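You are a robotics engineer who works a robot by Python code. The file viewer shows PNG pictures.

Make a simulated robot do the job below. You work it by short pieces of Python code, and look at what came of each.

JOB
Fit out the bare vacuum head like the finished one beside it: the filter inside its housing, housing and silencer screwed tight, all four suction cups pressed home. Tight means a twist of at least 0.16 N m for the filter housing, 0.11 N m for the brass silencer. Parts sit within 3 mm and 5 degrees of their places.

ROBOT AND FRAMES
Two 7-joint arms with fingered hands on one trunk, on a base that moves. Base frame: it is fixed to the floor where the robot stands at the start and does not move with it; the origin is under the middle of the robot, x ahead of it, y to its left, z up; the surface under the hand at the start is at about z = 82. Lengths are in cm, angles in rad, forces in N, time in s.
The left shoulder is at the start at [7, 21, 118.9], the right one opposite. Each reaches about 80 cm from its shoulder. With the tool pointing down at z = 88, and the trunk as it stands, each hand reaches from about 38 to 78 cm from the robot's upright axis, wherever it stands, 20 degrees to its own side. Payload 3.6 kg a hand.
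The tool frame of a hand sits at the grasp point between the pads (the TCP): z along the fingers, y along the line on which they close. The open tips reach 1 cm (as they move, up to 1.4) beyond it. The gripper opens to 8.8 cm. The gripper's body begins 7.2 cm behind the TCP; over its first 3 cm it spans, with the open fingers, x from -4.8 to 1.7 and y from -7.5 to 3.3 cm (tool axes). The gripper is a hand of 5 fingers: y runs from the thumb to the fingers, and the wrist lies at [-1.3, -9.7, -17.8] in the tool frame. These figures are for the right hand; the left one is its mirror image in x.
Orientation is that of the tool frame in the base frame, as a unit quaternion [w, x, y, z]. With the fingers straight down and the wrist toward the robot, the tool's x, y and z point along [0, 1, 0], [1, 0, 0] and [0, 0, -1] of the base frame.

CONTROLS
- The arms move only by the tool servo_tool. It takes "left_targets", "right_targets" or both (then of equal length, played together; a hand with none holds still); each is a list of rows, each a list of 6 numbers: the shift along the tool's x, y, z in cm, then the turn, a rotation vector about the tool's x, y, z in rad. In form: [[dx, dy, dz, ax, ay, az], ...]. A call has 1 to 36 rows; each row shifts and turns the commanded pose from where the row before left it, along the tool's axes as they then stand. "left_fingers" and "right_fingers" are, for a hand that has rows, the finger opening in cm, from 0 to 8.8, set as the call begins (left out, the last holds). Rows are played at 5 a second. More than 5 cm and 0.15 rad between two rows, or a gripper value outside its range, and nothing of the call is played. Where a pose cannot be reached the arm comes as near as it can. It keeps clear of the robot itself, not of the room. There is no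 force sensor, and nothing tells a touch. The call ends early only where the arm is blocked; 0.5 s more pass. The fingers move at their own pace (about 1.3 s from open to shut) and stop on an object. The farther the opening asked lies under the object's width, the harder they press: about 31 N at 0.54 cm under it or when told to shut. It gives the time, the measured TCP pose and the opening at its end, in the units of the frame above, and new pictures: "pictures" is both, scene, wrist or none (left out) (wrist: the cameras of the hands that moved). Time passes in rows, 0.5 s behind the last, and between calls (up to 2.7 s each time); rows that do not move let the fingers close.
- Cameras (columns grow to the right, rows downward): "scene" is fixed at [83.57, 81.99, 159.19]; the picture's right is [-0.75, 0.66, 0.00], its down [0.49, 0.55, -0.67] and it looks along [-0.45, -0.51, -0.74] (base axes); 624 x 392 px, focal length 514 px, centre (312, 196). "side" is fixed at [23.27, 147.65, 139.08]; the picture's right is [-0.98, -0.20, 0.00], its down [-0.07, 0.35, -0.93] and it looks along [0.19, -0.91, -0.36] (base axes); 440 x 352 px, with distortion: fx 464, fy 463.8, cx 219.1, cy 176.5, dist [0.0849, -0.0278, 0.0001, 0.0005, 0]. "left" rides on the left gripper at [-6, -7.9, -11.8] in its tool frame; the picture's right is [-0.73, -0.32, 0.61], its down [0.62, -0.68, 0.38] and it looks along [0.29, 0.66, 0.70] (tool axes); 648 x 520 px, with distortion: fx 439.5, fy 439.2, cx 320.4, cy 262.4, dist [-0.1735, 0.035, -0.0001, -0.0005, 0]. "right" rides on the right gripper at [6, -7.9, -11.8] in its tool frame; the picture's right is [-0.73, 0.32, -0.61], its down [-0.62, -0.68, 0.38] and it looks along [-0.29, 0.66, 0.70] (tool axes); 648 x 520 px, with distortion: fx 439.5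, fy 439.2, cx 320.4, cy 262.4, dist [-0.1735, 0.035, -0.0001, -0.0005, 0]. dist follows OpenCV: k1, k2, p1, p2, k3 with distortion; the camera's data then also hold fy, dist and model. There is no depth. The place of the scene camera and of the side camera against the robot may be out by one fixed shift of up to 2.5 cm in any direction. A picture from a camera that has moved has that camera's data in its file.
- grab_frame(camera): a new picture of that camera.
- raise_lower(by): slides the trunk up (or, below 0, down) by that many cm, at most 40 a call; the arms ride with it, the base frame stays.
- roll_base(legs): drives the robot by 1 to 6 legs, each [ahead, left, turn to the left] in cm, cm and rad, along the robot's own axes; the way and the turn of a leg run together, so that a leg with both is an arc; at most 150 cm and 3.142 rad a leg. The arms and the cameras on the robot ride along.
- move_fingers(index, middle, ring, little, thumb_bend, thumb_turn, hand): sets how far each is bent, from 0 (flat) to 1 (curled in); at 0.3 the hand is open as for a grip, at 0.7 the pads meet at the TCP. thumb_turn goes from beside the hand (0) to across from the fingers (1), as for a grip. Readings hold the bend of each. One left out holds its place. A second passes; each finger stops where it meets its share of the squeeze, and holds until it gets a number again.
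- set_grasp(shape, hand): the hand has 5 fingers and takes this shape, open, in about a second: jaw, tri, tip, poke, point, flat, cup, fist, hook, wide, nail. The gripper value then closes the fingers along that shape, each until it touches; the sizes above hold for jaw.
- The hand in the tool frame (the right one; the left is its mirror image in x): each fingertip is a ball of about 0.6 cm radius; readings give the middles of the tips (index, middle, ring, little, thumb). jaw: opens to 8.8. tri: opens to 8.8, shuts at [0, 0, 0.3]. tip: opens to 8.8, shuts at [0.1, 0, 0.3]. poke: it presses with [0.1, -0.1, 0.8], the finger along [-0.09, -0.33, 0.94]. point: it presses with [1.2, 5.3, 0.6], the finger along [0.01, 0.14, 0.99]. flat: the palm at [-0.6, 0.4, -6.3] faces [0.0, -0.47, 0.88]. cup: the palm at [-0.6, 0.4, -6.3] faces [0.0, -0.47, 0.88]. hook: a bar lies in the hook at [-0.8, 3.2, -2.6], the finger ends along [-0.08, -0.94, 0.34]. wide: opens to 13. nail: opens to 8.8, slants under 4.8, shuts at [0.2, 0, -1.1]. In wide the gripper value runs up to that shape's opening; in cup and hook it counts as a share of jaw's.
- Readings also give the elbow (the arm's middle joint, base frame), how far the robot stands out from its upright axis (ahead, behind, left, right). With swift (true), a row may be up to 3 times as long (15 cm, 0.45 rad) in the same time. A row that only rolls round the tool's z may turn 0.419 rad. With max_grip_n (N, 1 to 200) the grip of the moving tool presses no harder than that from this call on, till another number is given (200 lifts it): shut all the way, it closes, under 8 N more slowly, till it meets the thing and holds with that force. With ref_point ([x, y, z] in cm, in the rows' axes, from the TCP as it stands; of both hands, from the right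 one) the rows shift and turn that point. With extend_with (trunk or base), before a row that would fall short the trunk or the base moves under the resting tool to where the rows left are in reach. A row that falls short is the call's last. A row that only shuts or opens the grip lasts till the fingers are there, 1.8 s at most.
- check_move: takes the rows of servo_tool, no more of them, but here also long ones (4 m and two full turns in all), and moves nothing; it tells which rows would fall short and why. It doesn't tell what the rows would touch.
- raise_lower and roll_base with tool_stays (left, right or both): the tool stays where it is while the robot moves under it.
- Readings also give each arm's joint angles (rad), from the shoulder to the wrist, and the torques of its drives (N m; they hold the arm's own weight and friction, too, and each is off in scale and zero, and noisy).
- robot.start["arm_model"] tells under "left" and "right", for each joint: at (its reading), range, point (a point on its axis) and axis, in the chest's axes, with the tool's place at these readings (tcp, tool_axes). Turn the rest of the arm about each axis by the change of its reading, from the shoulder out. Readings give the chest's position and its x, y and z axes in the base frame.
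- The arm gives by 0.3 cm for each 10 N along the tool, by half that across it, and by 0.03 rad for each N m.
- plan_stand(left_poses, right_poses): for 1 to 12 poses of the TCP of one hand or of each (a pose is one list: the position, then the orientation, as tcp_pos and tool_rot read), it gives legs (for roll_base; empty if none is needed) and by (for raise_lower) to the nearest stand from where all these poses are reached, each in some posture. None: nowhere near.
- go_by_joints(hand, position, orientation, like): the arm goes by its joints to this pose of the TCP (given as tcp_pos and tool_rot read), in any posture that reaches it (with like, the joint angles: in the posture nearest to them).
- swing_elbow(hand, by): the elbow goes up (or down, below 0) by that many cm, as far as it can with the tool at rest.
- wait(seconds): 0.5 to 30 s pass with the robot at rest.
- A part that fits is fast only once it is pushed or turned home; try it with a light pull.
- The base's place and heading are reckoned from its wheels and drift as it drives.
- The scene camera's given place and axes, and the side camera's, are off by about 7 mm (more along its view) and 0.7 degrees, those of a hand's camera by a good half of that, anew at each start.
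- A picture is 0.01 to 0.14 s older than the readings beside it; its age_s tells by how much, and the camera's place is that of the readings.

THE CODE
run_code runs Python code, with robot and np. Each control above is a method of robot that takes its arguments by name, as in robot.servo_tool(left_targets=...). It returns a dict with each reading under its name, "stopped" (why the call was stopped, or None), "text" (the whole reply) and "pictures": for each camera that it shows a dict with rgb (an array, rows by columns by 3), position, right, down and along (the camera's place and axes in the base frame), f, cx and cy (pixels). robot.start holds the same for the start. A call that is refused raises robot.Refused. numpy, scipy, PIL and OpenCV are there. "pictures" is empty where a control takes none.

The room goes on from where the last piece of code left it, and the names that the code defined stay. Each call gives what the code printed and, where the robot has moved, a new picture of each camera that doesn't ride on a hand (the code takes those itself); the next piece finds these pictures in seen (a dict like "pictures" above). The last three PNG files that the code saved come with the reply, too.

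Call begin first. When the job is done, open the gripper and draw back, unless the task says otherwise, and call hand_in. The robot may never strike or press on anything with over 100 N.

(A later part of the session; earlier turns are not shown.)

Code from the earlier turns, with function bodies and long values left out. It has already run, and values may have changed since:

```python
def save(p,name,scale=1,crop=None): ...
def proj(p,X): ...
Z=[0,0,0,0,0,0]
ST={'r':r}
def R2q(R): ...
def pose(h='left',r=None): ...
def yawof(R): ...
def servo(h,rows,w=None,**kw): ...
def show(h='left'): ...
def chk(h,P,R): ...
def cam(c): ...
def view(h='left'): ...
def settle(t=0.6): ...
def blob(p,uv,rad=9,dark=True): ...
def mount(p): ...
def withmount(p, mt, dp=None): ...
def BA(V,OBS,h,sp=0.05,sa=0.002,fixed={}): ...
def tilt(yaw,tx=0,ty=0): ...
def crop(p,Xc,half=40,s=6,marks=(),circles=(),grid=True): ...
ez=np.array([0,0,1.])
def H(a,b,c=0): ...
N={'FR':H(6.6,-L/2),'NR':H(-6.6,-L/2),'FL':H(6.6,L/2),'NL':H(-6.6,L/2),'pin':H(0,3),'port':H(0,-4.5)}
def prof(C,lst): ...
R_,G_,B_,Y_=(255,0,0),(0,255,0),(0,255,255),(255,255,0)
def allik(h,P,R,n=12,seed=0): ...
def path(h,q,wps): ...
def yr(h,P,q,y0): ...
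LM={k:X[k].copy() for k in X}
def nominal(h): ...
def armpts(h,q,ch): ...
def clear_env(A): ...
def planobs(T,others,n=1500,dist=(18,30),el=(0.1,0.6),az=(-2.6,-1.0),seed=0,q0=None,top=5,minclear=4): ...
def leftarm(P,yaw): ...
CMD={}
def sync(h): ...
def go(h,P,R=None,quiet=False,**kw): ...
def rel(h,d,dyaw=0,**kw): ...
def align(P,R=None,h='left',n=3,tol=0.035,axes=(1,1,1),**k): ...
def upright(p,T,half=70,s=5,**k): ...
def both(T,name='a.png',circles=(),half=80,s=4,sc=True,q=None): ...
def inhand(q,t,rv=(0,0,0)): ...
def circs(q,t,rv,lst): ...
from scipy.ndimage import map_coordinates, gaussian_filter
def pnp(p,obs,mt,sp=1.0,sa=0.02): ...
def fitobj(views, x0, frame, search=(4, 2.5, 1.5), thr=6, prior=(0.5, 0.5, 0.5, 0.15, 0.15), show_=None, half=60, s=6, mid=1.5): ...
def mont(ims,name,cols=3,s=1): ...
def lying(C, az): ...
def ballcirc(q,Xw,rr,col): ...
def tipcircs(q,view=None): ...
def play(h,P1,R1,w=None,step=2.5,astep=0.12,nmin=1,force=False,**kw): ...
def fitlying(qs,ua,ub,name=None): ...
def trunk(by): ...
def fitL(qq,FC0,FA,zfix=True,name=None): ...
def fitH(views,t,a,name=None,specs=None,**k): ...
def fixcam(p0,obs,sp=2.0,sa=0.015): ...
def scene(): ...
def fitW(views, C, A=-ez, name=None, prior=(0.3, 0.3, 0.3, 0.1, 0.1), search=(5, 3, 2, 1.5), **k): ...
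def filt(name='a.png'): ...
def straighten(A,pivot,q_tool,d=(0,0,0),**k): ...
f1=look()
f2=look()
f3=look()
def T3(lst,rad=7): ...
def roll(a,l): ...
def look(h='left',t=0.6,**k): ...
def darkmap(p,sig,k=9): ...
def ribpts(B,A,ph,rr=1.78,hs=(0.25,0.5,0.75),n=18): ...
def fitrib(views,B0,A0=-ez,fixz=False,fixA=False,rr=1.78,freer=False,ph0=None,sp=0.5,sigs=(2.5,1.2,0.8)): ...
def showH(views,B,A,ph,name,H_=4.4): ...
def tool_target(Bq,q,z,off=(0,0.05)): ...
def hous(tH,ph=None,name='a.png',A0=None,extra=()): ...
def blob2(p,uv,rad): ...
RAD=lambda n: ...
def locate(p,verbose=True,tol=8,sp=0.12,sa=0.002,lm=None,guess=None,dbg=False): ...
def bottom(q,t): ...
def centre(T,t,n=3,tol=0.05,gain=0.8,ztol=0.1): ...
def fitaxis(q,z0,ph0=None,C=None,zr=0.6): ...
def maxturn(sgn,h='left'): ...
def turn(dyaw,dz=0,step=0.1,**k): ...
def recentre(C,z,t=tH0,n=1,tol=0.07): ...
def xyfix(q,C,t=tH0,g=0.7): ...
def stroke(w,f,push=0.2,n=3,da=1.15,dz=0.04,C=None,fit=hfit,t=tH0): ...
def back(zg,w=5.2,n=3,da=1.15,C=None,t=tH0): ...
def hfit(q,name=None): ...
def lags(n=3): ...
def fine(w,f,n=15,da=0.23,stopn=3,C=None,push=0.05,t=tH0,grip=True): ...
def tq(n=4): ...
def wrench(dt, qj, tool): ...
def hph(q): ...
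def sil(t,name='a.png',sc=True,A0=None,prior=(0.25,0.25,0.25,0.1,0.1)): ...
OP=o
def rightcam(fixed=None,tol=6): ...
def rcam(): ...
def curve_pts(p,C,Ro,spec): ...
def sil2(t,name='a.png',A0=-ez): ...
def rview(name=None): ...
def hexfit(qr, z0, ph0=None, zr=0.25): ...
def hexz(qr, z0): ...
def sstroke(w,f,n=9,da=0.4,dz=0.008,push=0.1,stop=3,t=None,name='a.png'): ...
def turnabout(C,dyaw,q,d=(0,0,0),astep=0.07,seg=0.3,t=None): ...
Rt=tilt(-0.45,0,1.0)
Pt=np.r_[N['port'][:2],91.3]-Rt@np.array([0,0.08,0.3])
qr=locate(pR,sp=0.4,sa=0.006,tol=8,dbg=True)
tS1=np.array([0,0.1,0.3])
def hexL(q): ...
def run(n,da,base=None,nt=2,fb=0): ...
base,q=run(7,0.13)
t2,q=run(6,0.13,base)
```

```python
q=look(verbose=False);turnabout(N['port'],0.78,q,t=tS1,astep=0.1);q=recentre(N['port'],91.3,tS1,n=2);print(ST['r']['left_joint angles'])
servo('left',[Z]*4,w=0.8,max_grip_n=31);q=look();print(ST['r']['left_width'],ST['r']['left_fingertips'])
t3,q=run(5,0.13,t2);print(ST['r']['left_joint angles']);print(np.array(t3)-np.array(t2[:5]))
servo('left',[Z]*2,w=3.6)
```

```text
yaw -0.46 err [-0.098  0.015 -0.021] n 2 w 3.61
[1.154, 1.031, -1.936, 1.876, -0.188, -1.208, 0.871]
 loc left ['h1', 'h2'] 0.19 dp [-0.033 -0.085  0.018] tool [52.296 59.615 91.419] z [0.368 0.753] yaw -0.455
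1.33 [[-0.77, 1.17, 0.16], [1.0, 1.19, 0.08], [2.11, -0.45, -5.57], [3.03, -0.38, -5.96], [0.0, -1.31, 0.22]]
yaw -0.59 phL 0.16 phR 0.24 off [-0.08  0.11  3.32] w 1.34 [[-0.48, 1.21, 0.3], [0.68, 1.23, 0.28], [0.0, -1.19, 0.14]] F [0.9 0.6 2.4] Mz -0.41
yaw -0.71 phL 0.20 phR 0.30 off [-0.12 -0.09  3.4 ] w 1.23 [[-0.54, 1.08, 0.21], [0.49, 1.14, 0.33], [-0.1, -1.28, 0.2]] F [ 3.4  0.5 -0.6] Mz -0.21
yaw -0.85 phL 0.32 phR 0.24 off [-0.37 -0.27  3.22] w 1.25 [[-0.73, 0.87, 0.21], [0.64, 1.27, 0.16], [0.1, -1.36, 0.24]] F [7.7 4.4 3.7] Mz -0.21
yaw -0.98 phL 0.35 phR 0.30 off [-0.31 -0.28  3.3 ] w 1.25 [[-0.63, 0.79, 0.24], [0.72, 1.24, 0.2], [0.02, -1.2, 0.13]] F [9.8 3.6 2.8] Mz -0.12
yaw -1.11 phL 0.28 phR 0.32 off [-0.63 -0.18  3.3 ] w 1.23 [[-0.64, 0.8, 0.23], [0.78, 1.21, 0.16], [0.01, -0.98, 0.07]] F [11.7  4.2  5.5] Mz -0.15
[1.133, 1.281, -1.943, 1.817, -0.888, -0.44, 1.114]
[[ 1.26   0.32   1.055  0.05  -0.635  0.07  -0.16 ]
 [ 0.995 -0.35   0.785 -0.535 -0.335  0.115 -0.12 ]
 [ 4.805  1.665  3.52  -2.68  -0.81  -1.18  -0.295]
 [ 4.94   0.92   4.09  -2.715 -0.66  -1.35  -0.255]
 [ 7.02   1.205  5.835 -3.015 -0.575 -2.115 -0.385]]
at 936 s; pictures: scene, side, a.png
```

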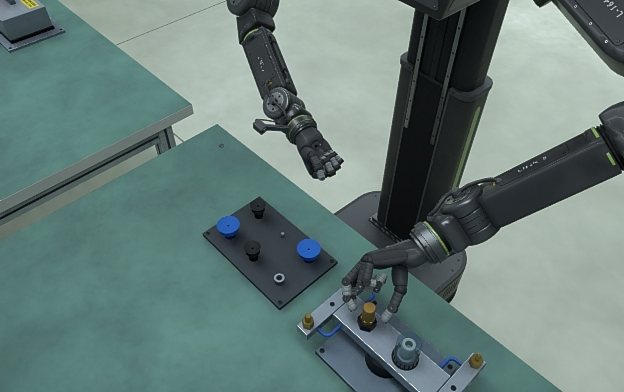

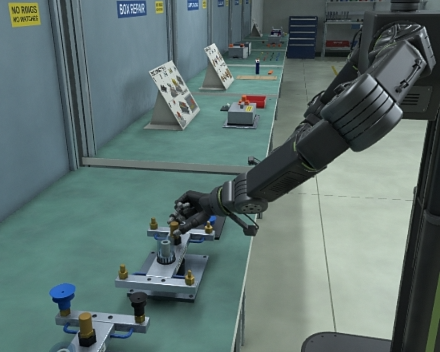

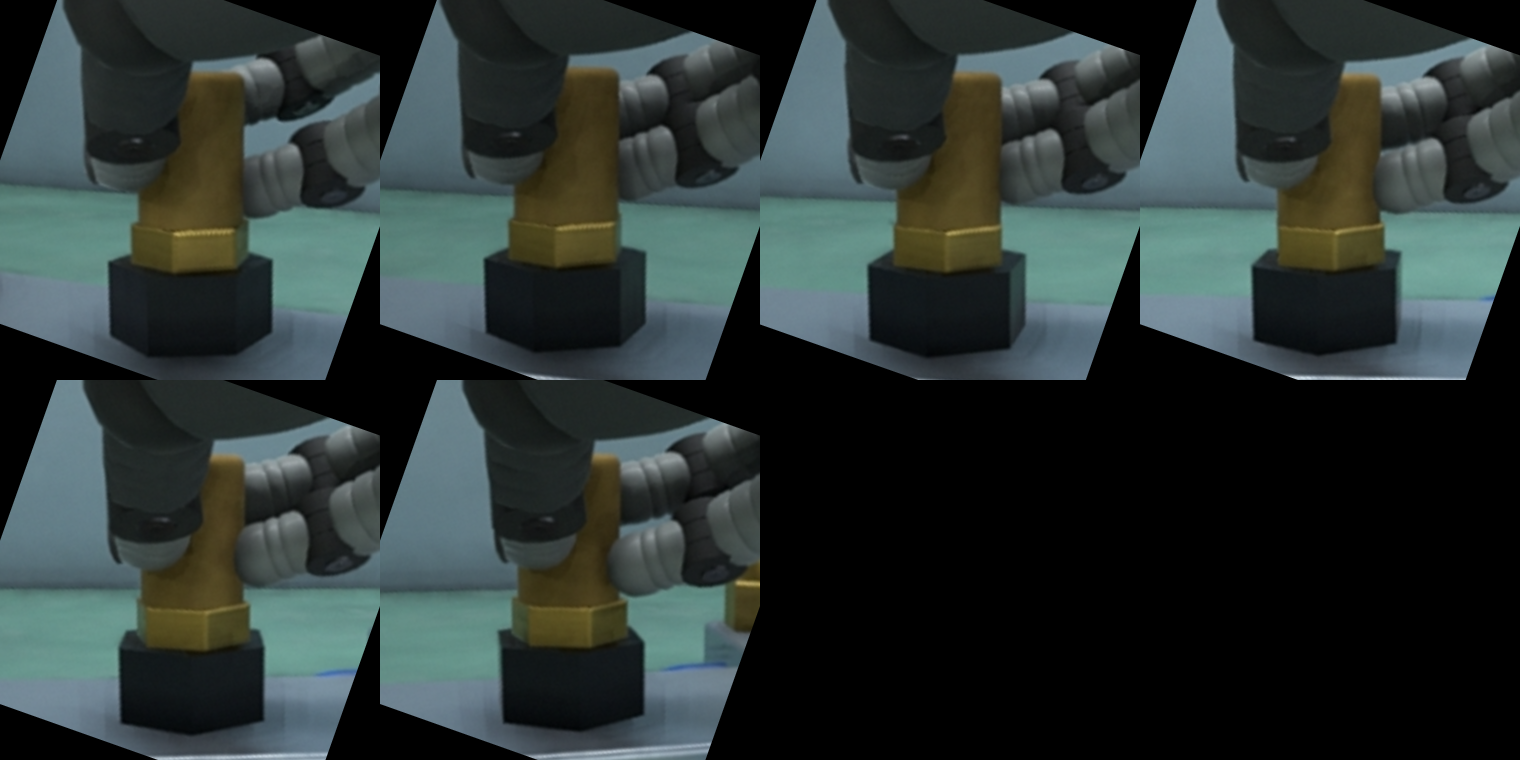

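```python
q=look(verbose=False);turnabout(N['port'],0.65,q,t=tS1,astep=0.1);q=recentre(N['port'],91.3,tS1,n=2)
servo('left',[Z]*4,w=0.9,max_grip_n=28)
t4,q=run(5,0.13,t2,fb=0.9)
servo('left',[Z]*2,w=3.6)
q=look();print(hexL(q),hexfit(rcam(),4.8))
```

```text
yaw -0.46 err [0.001 0.015 0.036] n 1 w 3.62
yaw -0.58 phL 0.30 phR 0.24 off [0.05 0.07 3.3 ] w 1.31 [[-0.7, 1.27, 0.27], [0.71, 1.2, 0.25], [0.05, -1.16, 0.14]] F [ 0.8 -3.   0.8] Mz -0.22
yaw -0.71 phL 0.19 phR 0.24 off [-0.22  0.02  3.21] w 1.30 [[-0.7, 1.27, 0.27], [1.01, 1.18, 0.32], [0.12, -1.25, 0.23]] F [ 1.6 -3.8  2.3] Mz -0.15
yaw -0.85 phL 0.29 phR 0.24 off [-0.31 -0.18  3.23] w 1.23 [[-0.66, 0.98, 0.22], [0.57, 1.17, 0.32], [0.09, -1.27, 0.2]] F [7.6 1.6 3.1] Mz -0.16
yaw -0.97 phL 0.28 phR 0.34 off [-0.17 -0.07  3.31] w 1.29 [[-0.82, 1.03, 0.21], [0.47, 1.13, 0.26], [-0.03, -1.28, 0.15]] F [13.2  1.8 -0.7] Mz -0.26
yaw -1.11 phL 0.23 phR 0.40 off [-0.17  0.04  3.31] w 1.36 [[-0.89, 1.1, 0.18], [1.02, 1.1, 0.17], [-0.06, -1.26, 0.26]] F [14.3  2.  -0.7] Mz -0.27
 loc left ['b2', 'h1', 'h2'] 0.25 dp [-0.046 -0.096 -0.106] tool [52.723 59.897 91.438] z [0.751 0.372] yaw -1.108
0.22 0.21
at 956 s; pictures: scene, side, a.png
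```

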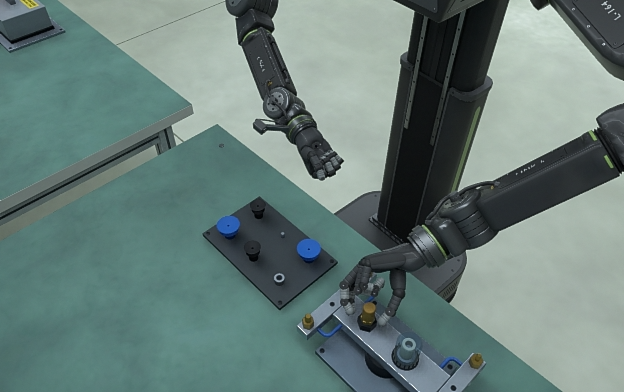

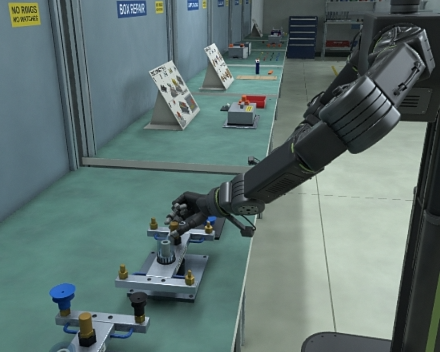

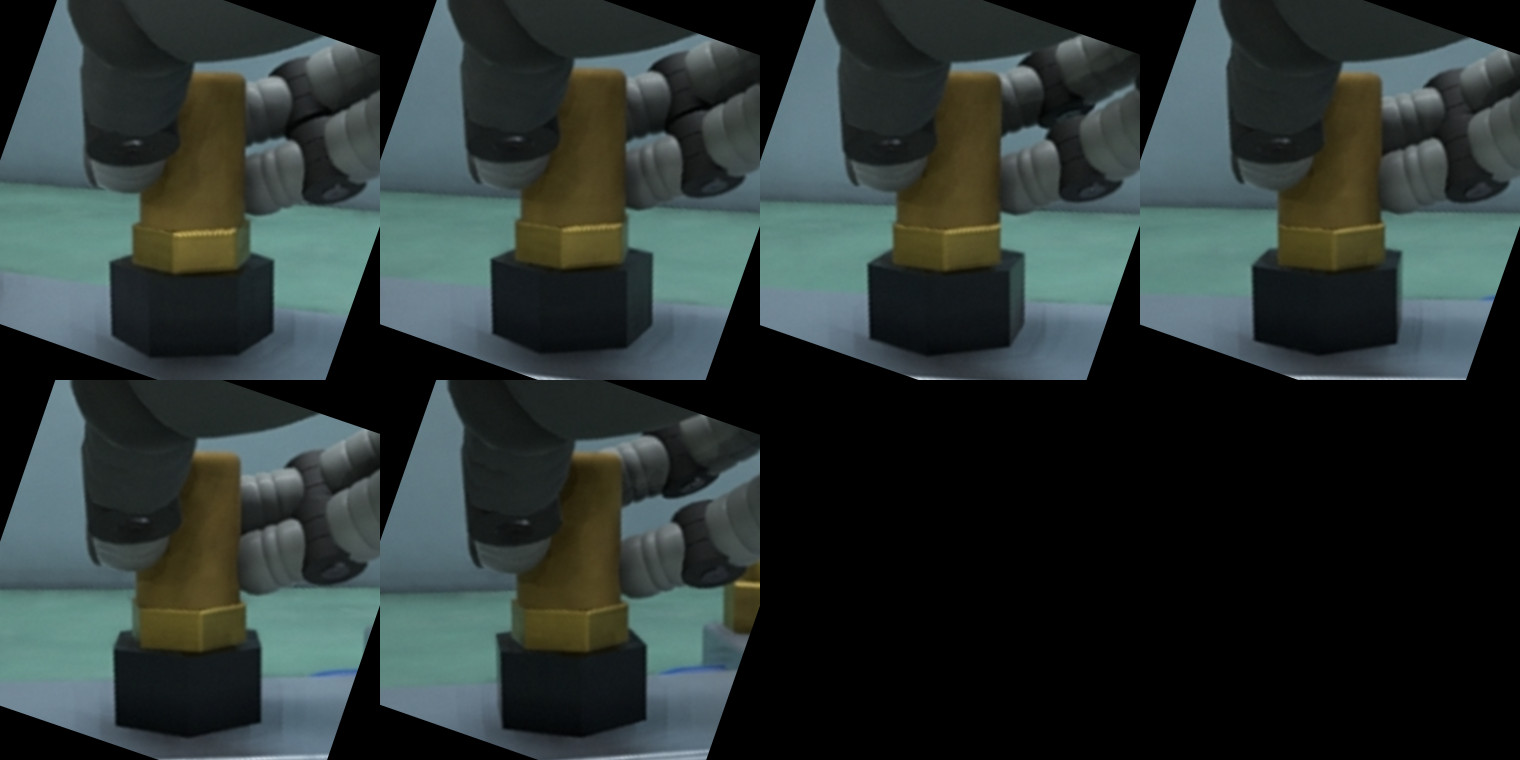

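```python
def phase():
    q=look(verbose=False);return hexL(q),hexfit(rcam(),4.8)
for i in range(2):
    q=look(verbose=False);turnabout(N['port'],-0.46-yawof(q['tool'][1]),q,t=tS1,astep=0.1);q=recentre(N['port'],91.2,tS1,n=2)
    servo('left',[Z]*4,w=0.8,max_grip_n=31)
    t4,q=run(6,0.13,t2,fb=1.0)
    servo('left',[Z]*2,w=3.6);q=recentre(N['port'],91.3,tS1,n=1)
    print('phase',phase())
```

```text
yaw -0.46 err [0.008 0.022 0.045] n 2 w 3.65
yaw -0.59 phL 0.14 phR 0.20 off [-0.08 -0.13  3.19] w 1.22 [[-0.63, 1.09, 0.31], [0.63, 1.18, 0.35], [-0.01, -1.32, 0.22]] F [6.1 4.1 2.6] Mz -0.17
yaw -0.72 phL 0.17 phR 0.21 off [-0.11 -0.11  3.27] w 1.15 [[-0.73, 1.11, 0.39], [0.56, 1.22, 0.29], [-0.09, -1.32, 0.19]] F [6.5 5.  1.7] Mz -0.18
yaw -0.85 phL 0.13 phR 0.22 off [-0.2   0.01  3.32] w 1.18 [[-0.83, 1.22, 0.3], [0.35, 1.16, 0.34], [-0.26, -1.13, 0.13]] F [ 8.4  4.8 -0.5] Mz -0.24
yaw -0.97 phL 0.10 phR 0.24 off [-0.25 -0.02  3.26] w 1.24 [[-0.84, 1.1, 0.3], [0.61, 1.29, 0.33], [-0.21, -1.22, 0.15]] F [15.2  3.9  0.5] Mz -0.26
yaw -1.11 phL 0.18 phR 0.33 off [-0.18  0.05  3.44] w 1.20 [[-1.01, 0.96, 0.22], [0.9, 1.14, 0.27], [-0.67, -1.19, 0.13]] F [19.3  3.9 -4.1] Mz -0.16
yaw -1.24 phL 0.16 phR 0.34 off [-0.22  0.18  3.37] w 1.36 [[-0.56, 1.22, 0.27], [0.81, 1.26, 0.3], [-0.64, -0.96, -0.01]] F [21.1  4.7  0.6] Mz 0.01
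Traceback (most recent call last):
  File "code82", line 8, in <module>
    servo('left',[Z]*2,w=3.6);q=recentre(N['port'],91.3,tS1,n=1)
                                ~~~~~~~~^^^^^^^^^^^^^^^^^^^^^^^^
  File "code52", line 11, in recentre
    if np.abs(e).max()>0.9: raise RuntimeError('off %s'%e)
                            ^^^^^^^^^^^^^^^^^^^^^^^^^^^^^^
RuntimeError: off [-0.958 -0.368  0.002]
at 980 s; pictures: scene, side, a.png
```

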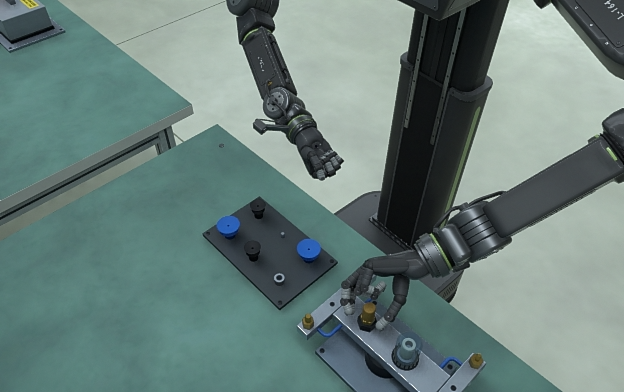

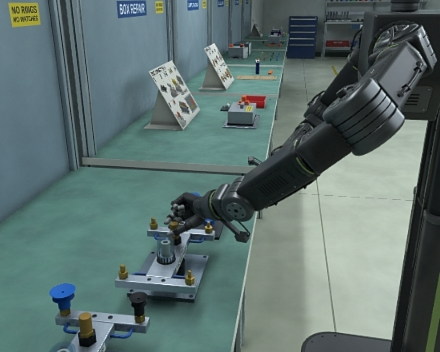

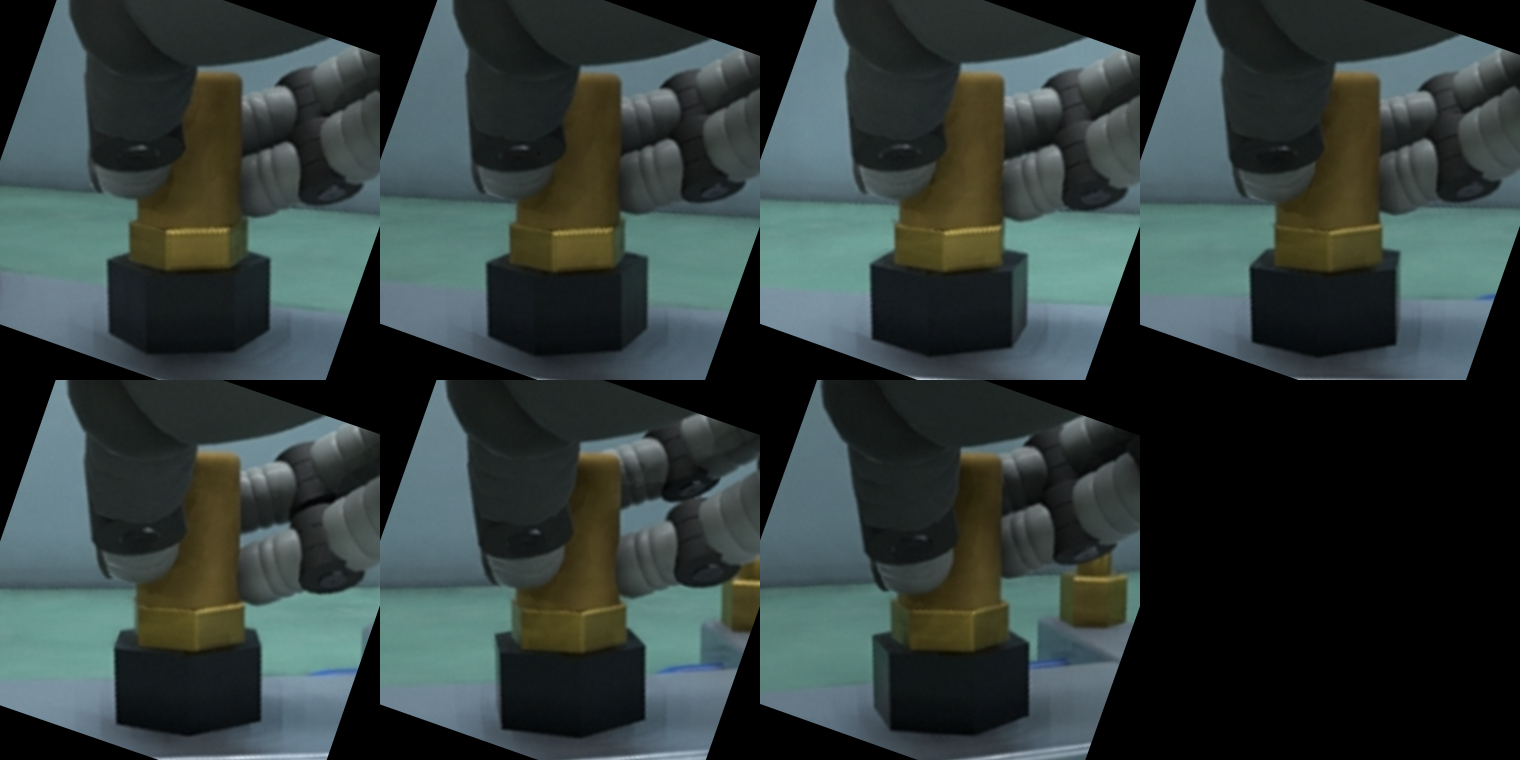

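```python
def rc2(C,z,t,n=3):
    for i in range(n+1):
        q=look(t=0.5,verbose=False);e=np.r_[C[:2],z]-bottom(q,t)
        if i==n or np.abs(e).max()<0.08:break
        assert np.abs(e).max()<1.6
        rel('left',e*0.9,quiet=True)
    return q
def measure():
    q=rc2(N['port'],91.3,tS1);turnabout(N['port'],-1.11-yawof(q['tool'][1]),q,t=tS1);q=rc2(N['port'],91.3,tS1)
    print('PHASE',hexL(q),hexfit(rcam(),4.8));return q
ms=[measure()]
for i in range(2):
    q=look(verbose=False);turnabout(N['port'],-0.46-yawof(q['tool'][1]),q,t=tS1,astep=0.1);q=rc2(N['port'],91.25,tS1)
    servo('left',[Z]*4,w=0.8,max_grip_n=31)
    t4,q=run(5,0.13,t2,fb=1.0)
    servo('left',[Z]*2,w=3.6);ms.append(measure())
mont([upright(m,N['port']+1.5*ez,60,5) for m in ms],'a.png')
```

```text
PHASE 0.19 0.135
yaw -0.59 phL 0.04 phR 0.14 off [0.04 0.17 3.18] w 1.24 [[-0.53, 1.17, 0.3], [0.6, 1.16, 0.36], [0.05, -1.25, 0.23]] F [-0.2 -0.  -0.8] Mz -0.24
yaw -0.72 phL 0.15 phR 0.09 off [ 0.12 -0.18  3.03] w 1.16 [[-0.65, 0.98, 0.34], [0.43, 1.07, 0.4], [0.15, -1.42, 0.23]] F [ 0.7 -1.4  2.3] Mz -0.16
yaw -0.85 phL 0.13 phR 0.12 off [-0.08 -0.12  3.11] w 1.17 [[-0.81, 1.1, 0.28], [0.76, 1.1, 0.43], [-0.01, -1.32, 0.17]] F [1.  3.4 1.9] Mz -0.20
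yaw -0.98 phL 0.07 phR 0.14 off [-0.27 -0.05  3.09] w 1.17 [[-0.77, 1.1, 0.28], [0.9, 1.12, 0.41], [0.03, -1.34, 0.16]] F [4.7 4.9 2.9] Mz -0.19
yaw -1.11 phL 0.18 phR 0.18 off [-0.11  0.04  3.22] w 1.28 [[-0.49, 1.08, 0.32], [0.8, 1.08, 0.35], [-0.08, -1.3, 0.12]] F [ 7.5  5.2 -0.2] Mz -0.26
PHASE 0.18 0.135
yaw -0.59 phL 0.17 phR 0.15 off [-0.06 -0.06  3.08] w 1.22 [[-0.75, 1.23, 0.33], [0.85, 1.13, 0.24], [0.0, -1.21, 0.16]] F [ 3.6 -0.8  1.6] Mz -0.15
yaw -0.72 phL 0.10 phR 0.20 off [-0.23 -0.1   3.12] w 1.20 [[-0.83, 1.13, 0.22], [0.58, 1.16, 0.22], [0.1, -1.22, 0.19]] F [ 4.6  0.8 -3.4] Mz -0.26
yaw -0.85 phL 0.06 phR 0.24 off [-0.05 -0.02  3.24] w 1.27 [[-0.83, 1.08, 0.2], [1.01, 1.21, 0.32], [-0.08, -1.27, 0.21]] F [10.4  2.2 -0.2] Mz -0.24
yaw -0.98 phL 0.19 phR 0.24 off [-0.09 -0.18  3.09] w 1.41 [[-0.18, 1.09, 0.23], [0.7, 1.22, 0.3], [0.03, -1.28, 0.15]] F [15.6  3.5  1.8] Mz -0.33
yaw -1.11 phL 0.18 phR 0.38 off [-0.2   0.08  3.45] w 1.29 [[-0.81, 1.19, 0.2], [0.31, 1.33, 0.33], [-0.43, -1.13, 0.09]] F [13.2  5.  -4.5] Mz -0.26
PHASE 0.19 0.105
at 1027 s; pictures: scene, side, a.png
```

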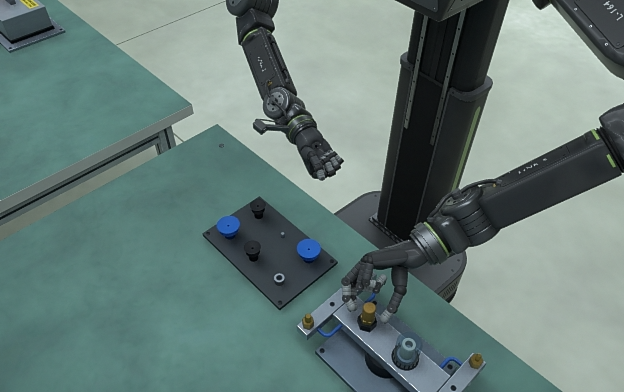

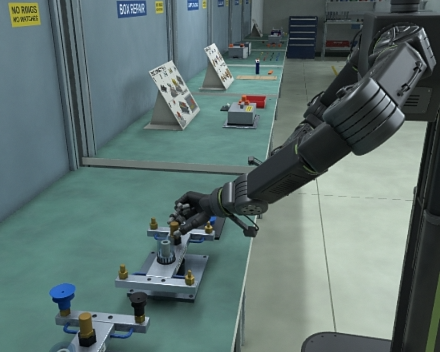

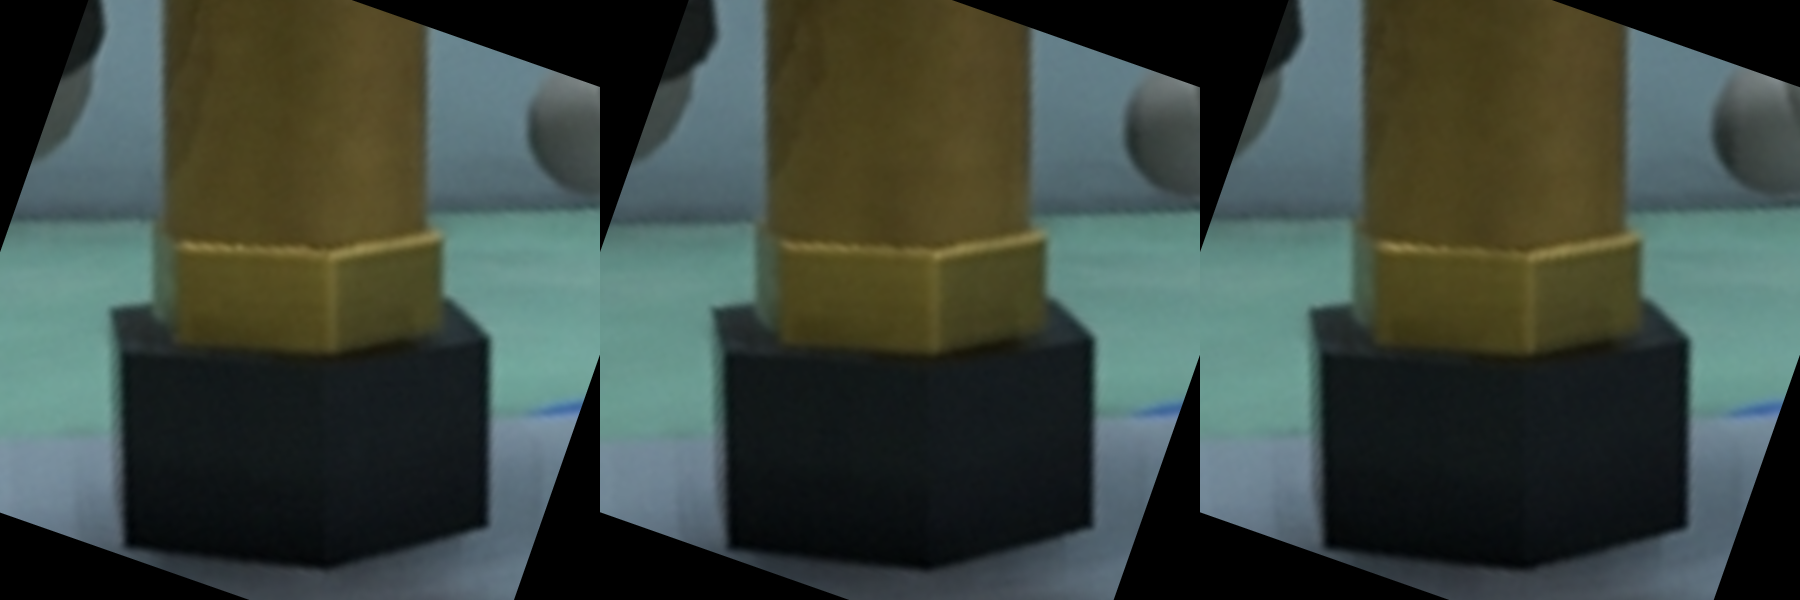

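```python
rel('left',[-1.5,-0.7,6],step=1.2)
go('left',[52,56,101],-0.3)
q=look();CMD['left']=(q['tool'][0],CMD['left'][1])
go('left',[51,48,97],-0.3,w=5.8);c1=look()
go('right',OP[1]+[0,-19,-1]);settle()
pR=cam('right');qr=locate(pR,sp=0.4,sa=0.006,tol=8);save(pR,'b.png',2)
RC={k:qr[k] for k in('position','right','down','along')}
def profile_overlay(p,C,prof,half=50,s=8,A=-ez):
    x=np.cross([1,0,0],A);x/=np.linalg.norm(x);Ro=np.c_[x,np.cross(A,x),A]
    return upright(p,C+1.5*A,half,s,circles=[(C+d*A,r,R_,Ro) for d,r in prof])
BL=[(-0.2,2.1),(0.75,1.2),(1.1,1.65),(1.6,0.95),(3.05,0.95)];BK=[(-0.2,1.5),(0.75,0.9),(1.1,1.2),(1.6,0.8),(3.05,0.8)]
mont([profile_overlay(qr,LM['bB'],BL,60,7),profile_overlay(qr,LM['kB'],BK,60,7)],'a.png')
```

```text
left t 1028.5 P [50.73 58.89 97.59] yaw -1.114 zaxis [ 0.756  0.365 -0.544] w 3.63 stop None
left t 1031.2 P [ 51.84  55.67 101.38] yaw -0.307 zaxis [ 0.    -0.007 -1.   ] w 3.63 stop None
 loc left ['b1', 'b2', 'b3', 'h1', 'h2', 'kB'] 0.45 dp [ 0.048 -0.052  0.084] tool [ 51.888  55.75  101.367] z [-0.001 -0.006] yaw -0.307
left t 1033.0 P [51.02 48.13 97.06] yaw -0.304 zaxis [-0.004 -0.005 -1.   ] w 5.74 stop None
 loc left ['bA', 'bB', 'kB'] 0.63 dp [-0.022 -0.117 -0.121] tool [50.892 48.179 97.046] z [-0.001 -0.005] yaw -0.306
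right t 1035.0 P [37.6  26.96 92.64] yaw 1.467 zaxis [0.181 0.846 0.501] w 0.02 stop None
 loc right [] 0.00 dp [0. 0. 0.] tool [37.665 26.972 92.916] z [0.181 0.846] yaw 1.469
at 1036 s; pictures: scene, side, b.png, a.png
```

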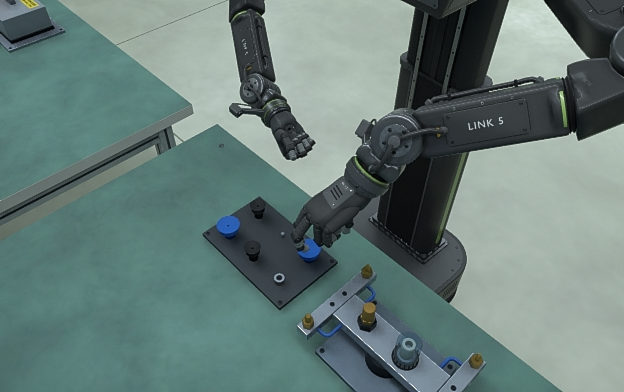

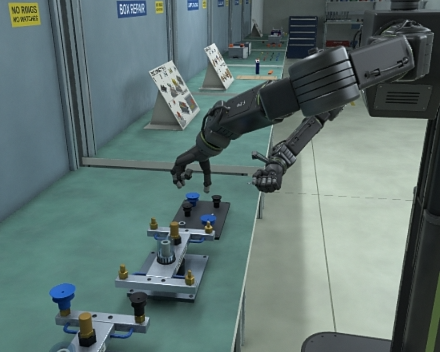

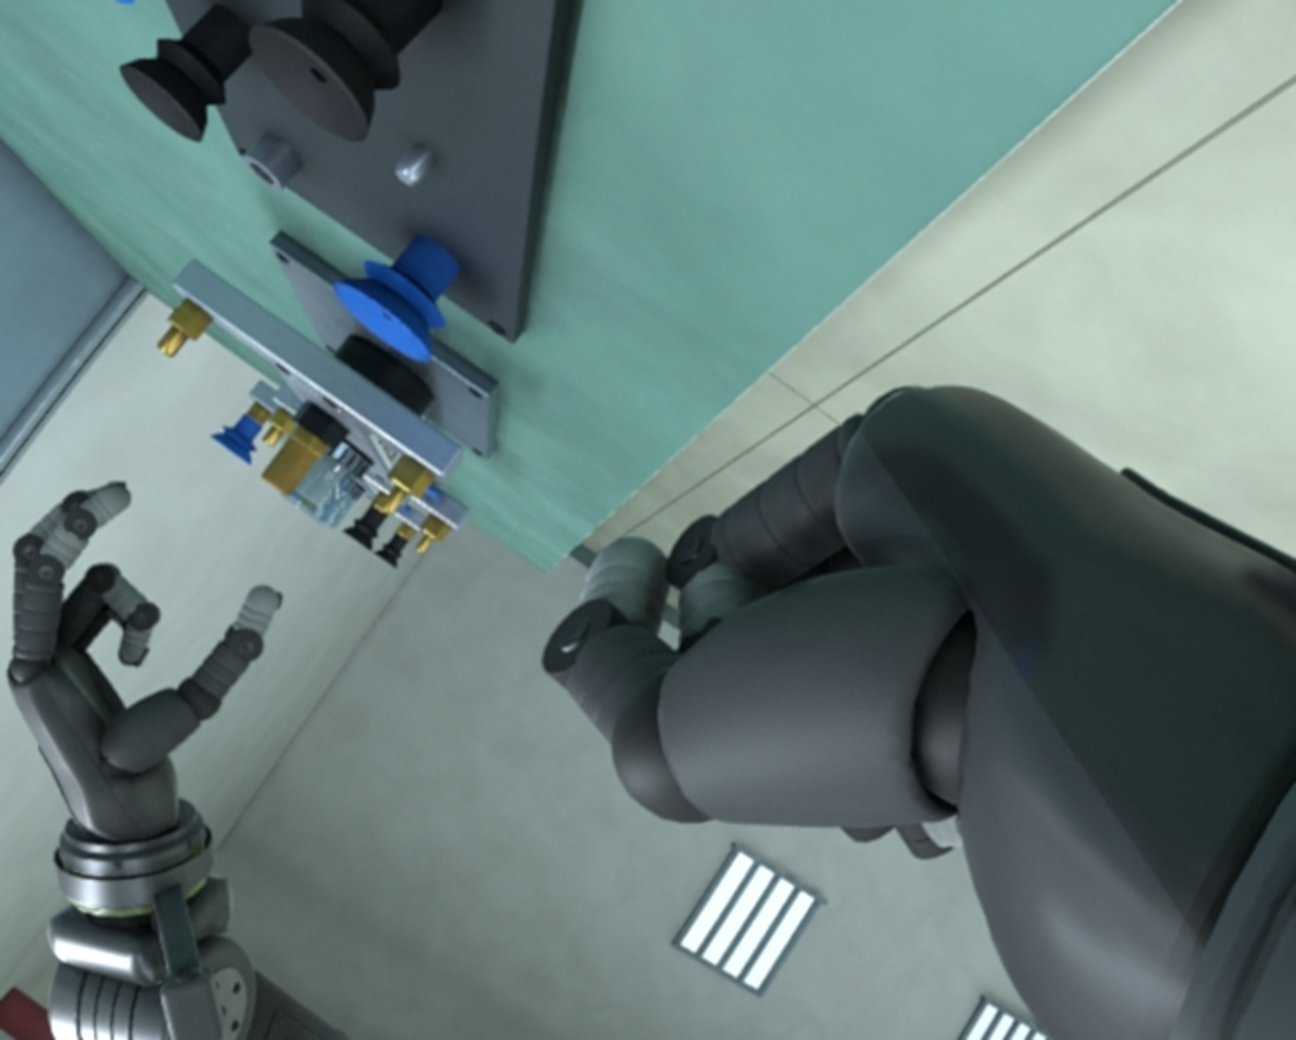

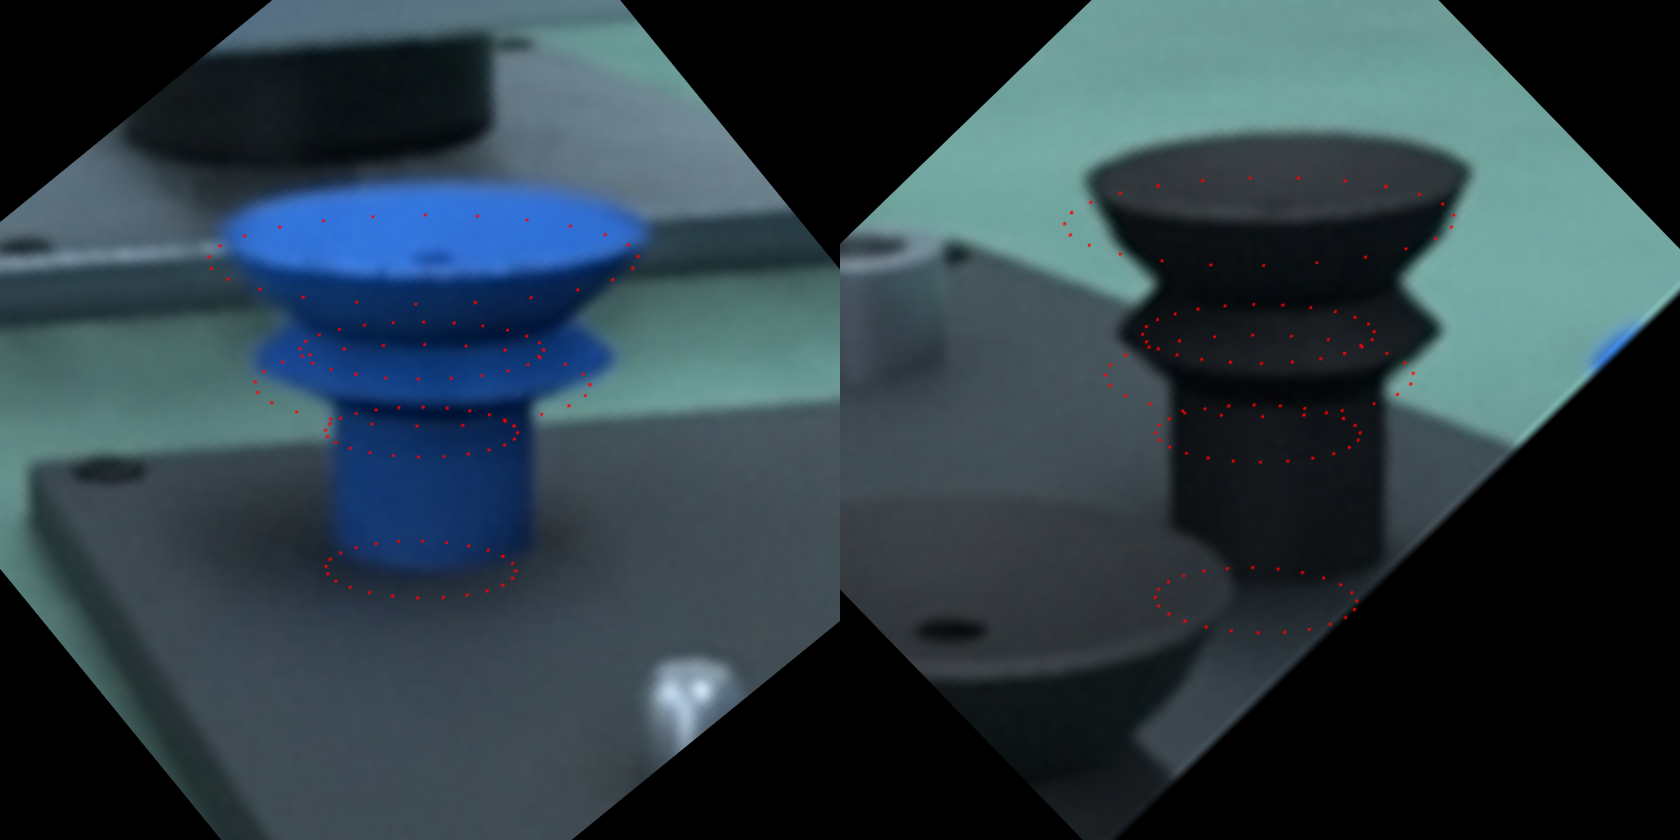

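```python
import inspect
print(LM); print(N); print(CMD)
show('left')
q=look('left'); print(q['tool'],q['nobs']); save(q,'l.png')
```

```text
{'b1': array([58.805, 56.831, 83.047]), 'b2': array([46.456, 56.191, 82.996]), 'b3': array([58.048, 72.193, 83.045]), 'b4': array([45.677, 71.58 , 83.036]), 'bA': array([56.593, 28.373, 85.535]), 'bB': array([48.874, 42.032, 85.608]), 'h1': array([54.178, 53.809, 88.009]), 'h2': array([51.386, 53.67 , 88.008]), 'h3': array([53.116, 74.707, 88.06 ]), 'h4': array([50.322, 74.563, 88.077]), 'kA': array([49.612, 27.976, 85.485]), 'kB': array([56.219, 35.386, 85.575])}
{'FR': array([59.374, 54.075, 88.038]), 'NR': array([46.191, 53.404, 88.038]), 'FL': array([58.31 , 74.971, 88.038]), 'NL': array([45.127, 74.3  , 88.038]), 'pin': array([52.098, 67.184, 88.038]), 'port': array([52.479, 59.693, 88.038])}
{'left': (array([51., 48., 97.]), array([[ 0.296,  0.955,  0.   ],
       [ 0.955, -0.296,  0.   ],
       [ 0.   ,  0.   , -1.   ]])), 'right': (array([37.71 , 27.172, 92.699]), array([[ 0.982,  0.054,  0.181],
       [-0.183,  0.5  ,  0.846],
       [-0.044, -0.864,  0.501]]))}
left t 1035.6 P [50.95 48.17 97.01] yaw -0.307 zaxis [-0.001 -0.006 -1.   ] w 5.74 stop None
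 loc left ['bA', 'bB', 'kB'] 0.52 dp [-0.016 -0.123  0.082] tool [50.883 48.126 96.987] z [ 0.001 -0.007] yaw -0.307
(array([50.883, 48.126, 96.987]), array([[ 0.302,  0.953,  0.001],
       [ 0.953, -0.302, -0.007],
       [-0.006,  0.003, -1.   ]])) 3
at 1036 s; pictures: scene, side, l.png
```

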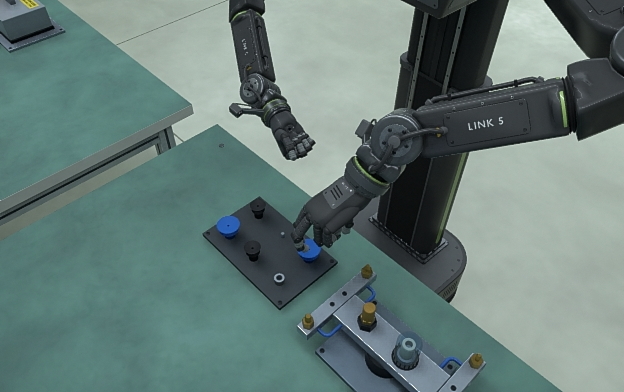

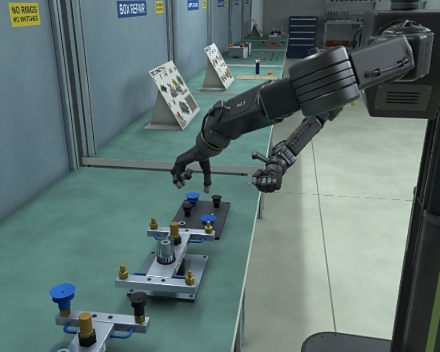

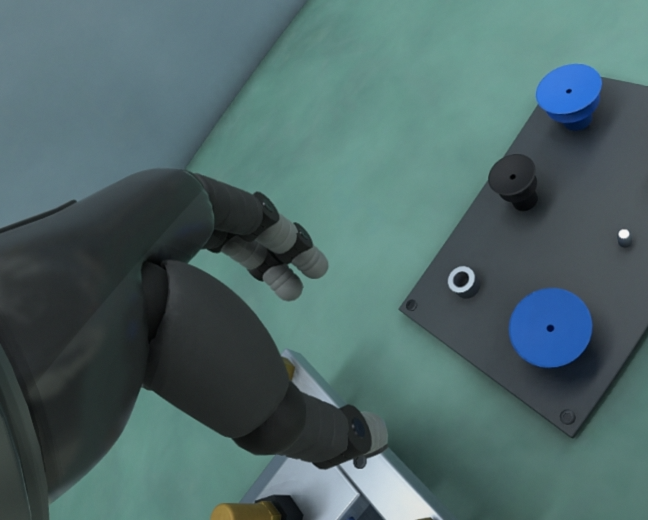

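```python
mont([f1,f2,f3],'m.png',3)
r=ST['r']
for k,v in r.items():
    if k not in('text','pictures'): print(k,v)
print(BL,BK)
```

```text
stopped None
time_s 1036.2
left_tcp_pos [50.95, 48.17, 97.01]
left_tool_rot [0.002, 0.807, 0.591, -0.002]
left_width 5.74
left_shape tri
left_bend [0.44, 0.44, 0.95, 0.96, 0.44, 0.99]
left_fingertips [[-0.76, 3.45, 0.32], [0.71, 3.46, 0.33], [2.12, -0.57, -4.73], [3.06, -0.7, -5.19], [-0.03, -3.66, 0.23]]
left_joint angles [1.529, 1.117, -1.969, 1.965, 0.831, -0.688, 0.922]
left_joint torques [10.93, 0.25, 6.05, 0.77, -0.23, 0.3, -0.04]
left_elbow [22.74, 71.55, 126.45]
right_tcp_pos [37.6, 26.97, 92.64]
right_tool_rot [0.864, -0.494, 0.066, -0.067]
right_width 0.02
right_shape fist
right_bend [1.0, 1.0, 1.0, 1.0, 0.86, 0.85]
right_fingertips [[0.41, -0.39, -4.94], [-0.82, -0.5, -4.81], [-2.07, -0.82, -5.34], [-3.13, -0.82, -5.58], [1.62, 1.55, -1.63]]
right_joint angles [0.424, 0.693, -1.314, 1.677, -0.271, 0.415, -2.278]
right_joint torques [6.84, 3.66, 3.07, 3.21, 0.22, 0.6, 0.02]
right_elbow [18.4, -14.89, 105.54]
trunk travel left (down, up) [-82.0, 12.0]
robot x, y, heading [-0.05, 23.41, 0.002]
stands out [57.0, 26.7, 54.7, 45.6]
chest position [0.34, 23.72, 128.39]
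chest axes [[1.0, 0.0051, -0.0022], [-0.0051, 1.0, -0.0006], [0.0022, 0.0006, 1.0]]
[(-0.2, 2.1), (0.75, 1.2), (1.1, 1.65), (1.6, 0.95), (3.05, 0.95)] [(-0.2, 1.5), (0.75, 0.9), (1.1, 1.2), (1.6, 0.8), (3.05, 0.8)]
at 1036 s; pictures: m.png
```

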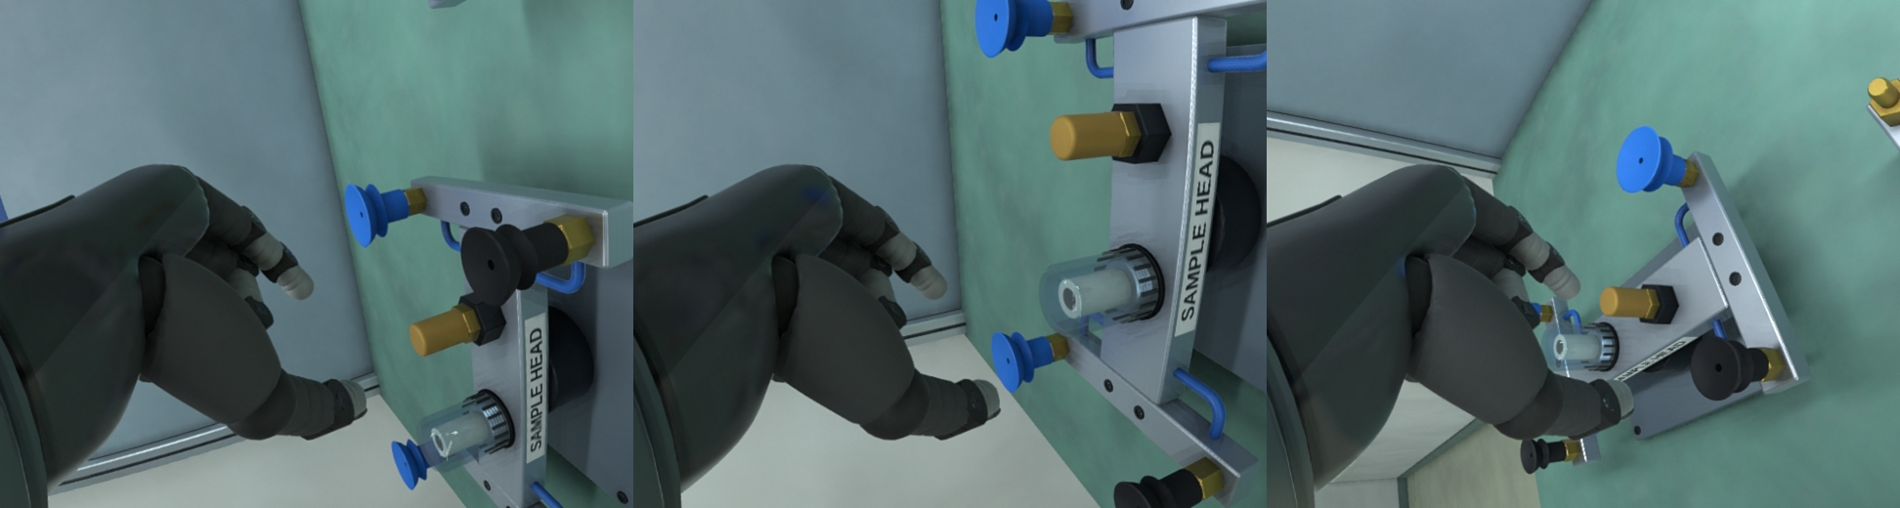

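```python
tC=np.array([0,0.05,0])
C=LM['bB'].copy()
go('left',[C[0],C[1],92],-0.3,w=5.8,max_grip_n=7)
q=rc2(C,89,tC) if False else None
go('left',[C[0],C[1],89],-0.3)
q=look();
q=centre([C[0],C[1],89],tC)
mont([q['rgb'],profile_overlay(q,C,BL,half=65,s=4)],'m.png',2)
```

```text
left t 1038.4 P [48.65 42.21 91.9 ] yaw -0.307 zaxis [-0.001 -0.006 -1.   ] w 5.74 stop None
left t 1039.3 P [48.92 42.38 89.  ] yaw -0.307 zaxis [-0.001 -0.006 -1.   ] w 5.74 stop None
 loc left ['bA', 'bB', 'h1', 'h2', 'kA', 'kB'] 0.65 dp [-0.084 -0.056 -0.058] tool [48.638 42.268 88.973] z [-0.001 -0.003] yaw -0.306
  err [ 0.186 -0.226  0.021] n 6
  err [ 0.067  0.029 -0.004] n 6
  err [-0.035  0.005 -0.039] n 6
at 1043 s; pictures: scene, side, m.png
```

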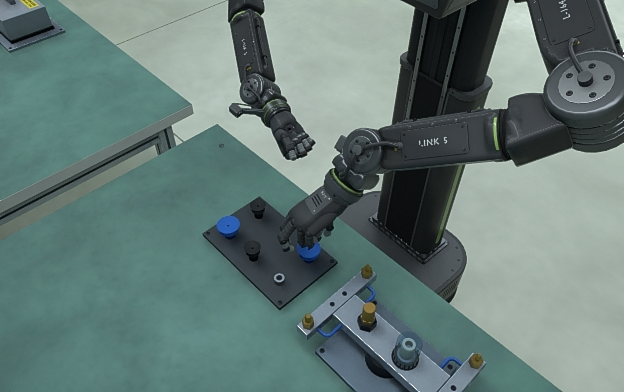

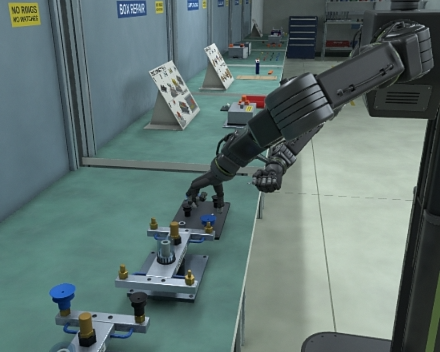

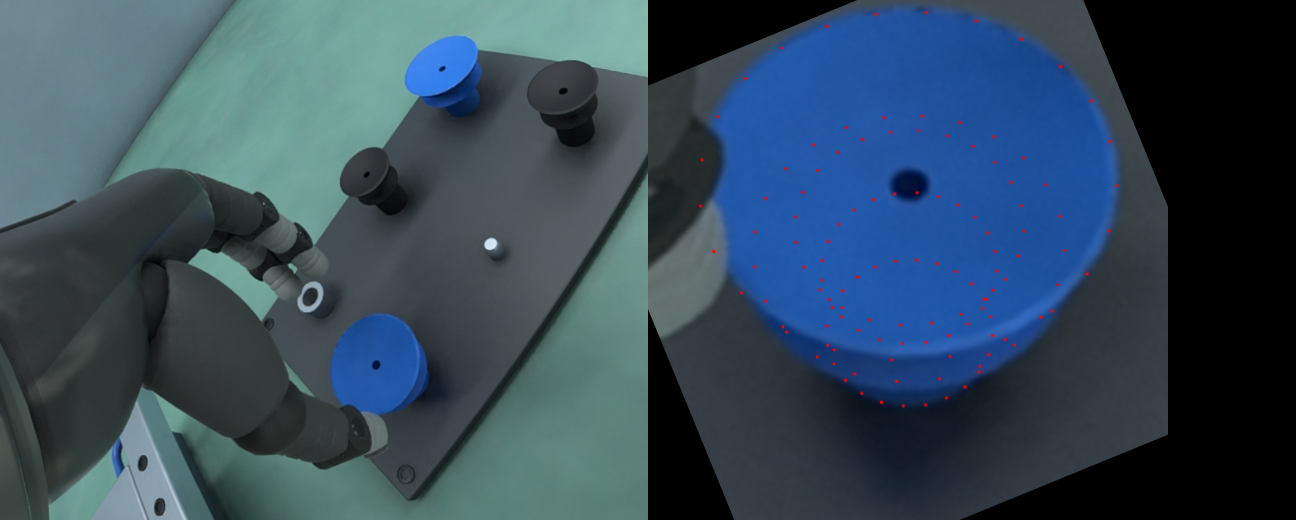

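```python
rel('left',[0,0,-2.0],step=0.7)
q=centre([C[0],C[1],87.0],tC,n=1)
rel('left',[0,0,-1.35],step=0.5)
q=centre([C[0],C[1],85.65],tC,n=2)
servo('left',[Z]*3,w=4.7); show('left'); print(ST['r']['left_fingertips'])
q=look(); a0=q
s=scene(); rr=cam('right')
mont([q['rgb'],upright(s,C-[0,0,1],32,8),cam('side')['rgb']],'m.png',3)
```

```text
left t 1043.6 P [48.97 42.01 86.91] yaw -0.307 zaxis [-0.001 -0.006 -1.   ] w 5.74 stop None
  err [-0.038  0.047  0.016] n 5
left t 1045.1 P [48.94 42.01 85.74] yaw -0.307 zaxis [ 0.001 -0.004 -1.   ] w 5.74 stop None
  err [-0.041  0.091 -0.085] n 5
  err [0.047 0.056 0.048] n 5
  err [ 0.017 -0.046  0.014] n 5
left t 1048.9 P [48.9  42.02 85.65] yaw -0.307 zaxis [-0.001 -0.006 -1.   ] w 4.62 stop None
[[-0.65, 2.85, 0.29], [0.71, 2.88, 0.23], [2.11, -0.54, -4.57], [2.99, -0.7, -5.21], [0.03, -3.03, 0.33]]
 loc left ['bA', 'bB', 'h2', 'kA', 'kB'] 0.64 dp [-0.071 -0.057  0.071] tool [48.805 42.09  85.634] z [-0.001 -0.003] yaw -0.306
at 1050 s; pictures: scene, side, m.png
```

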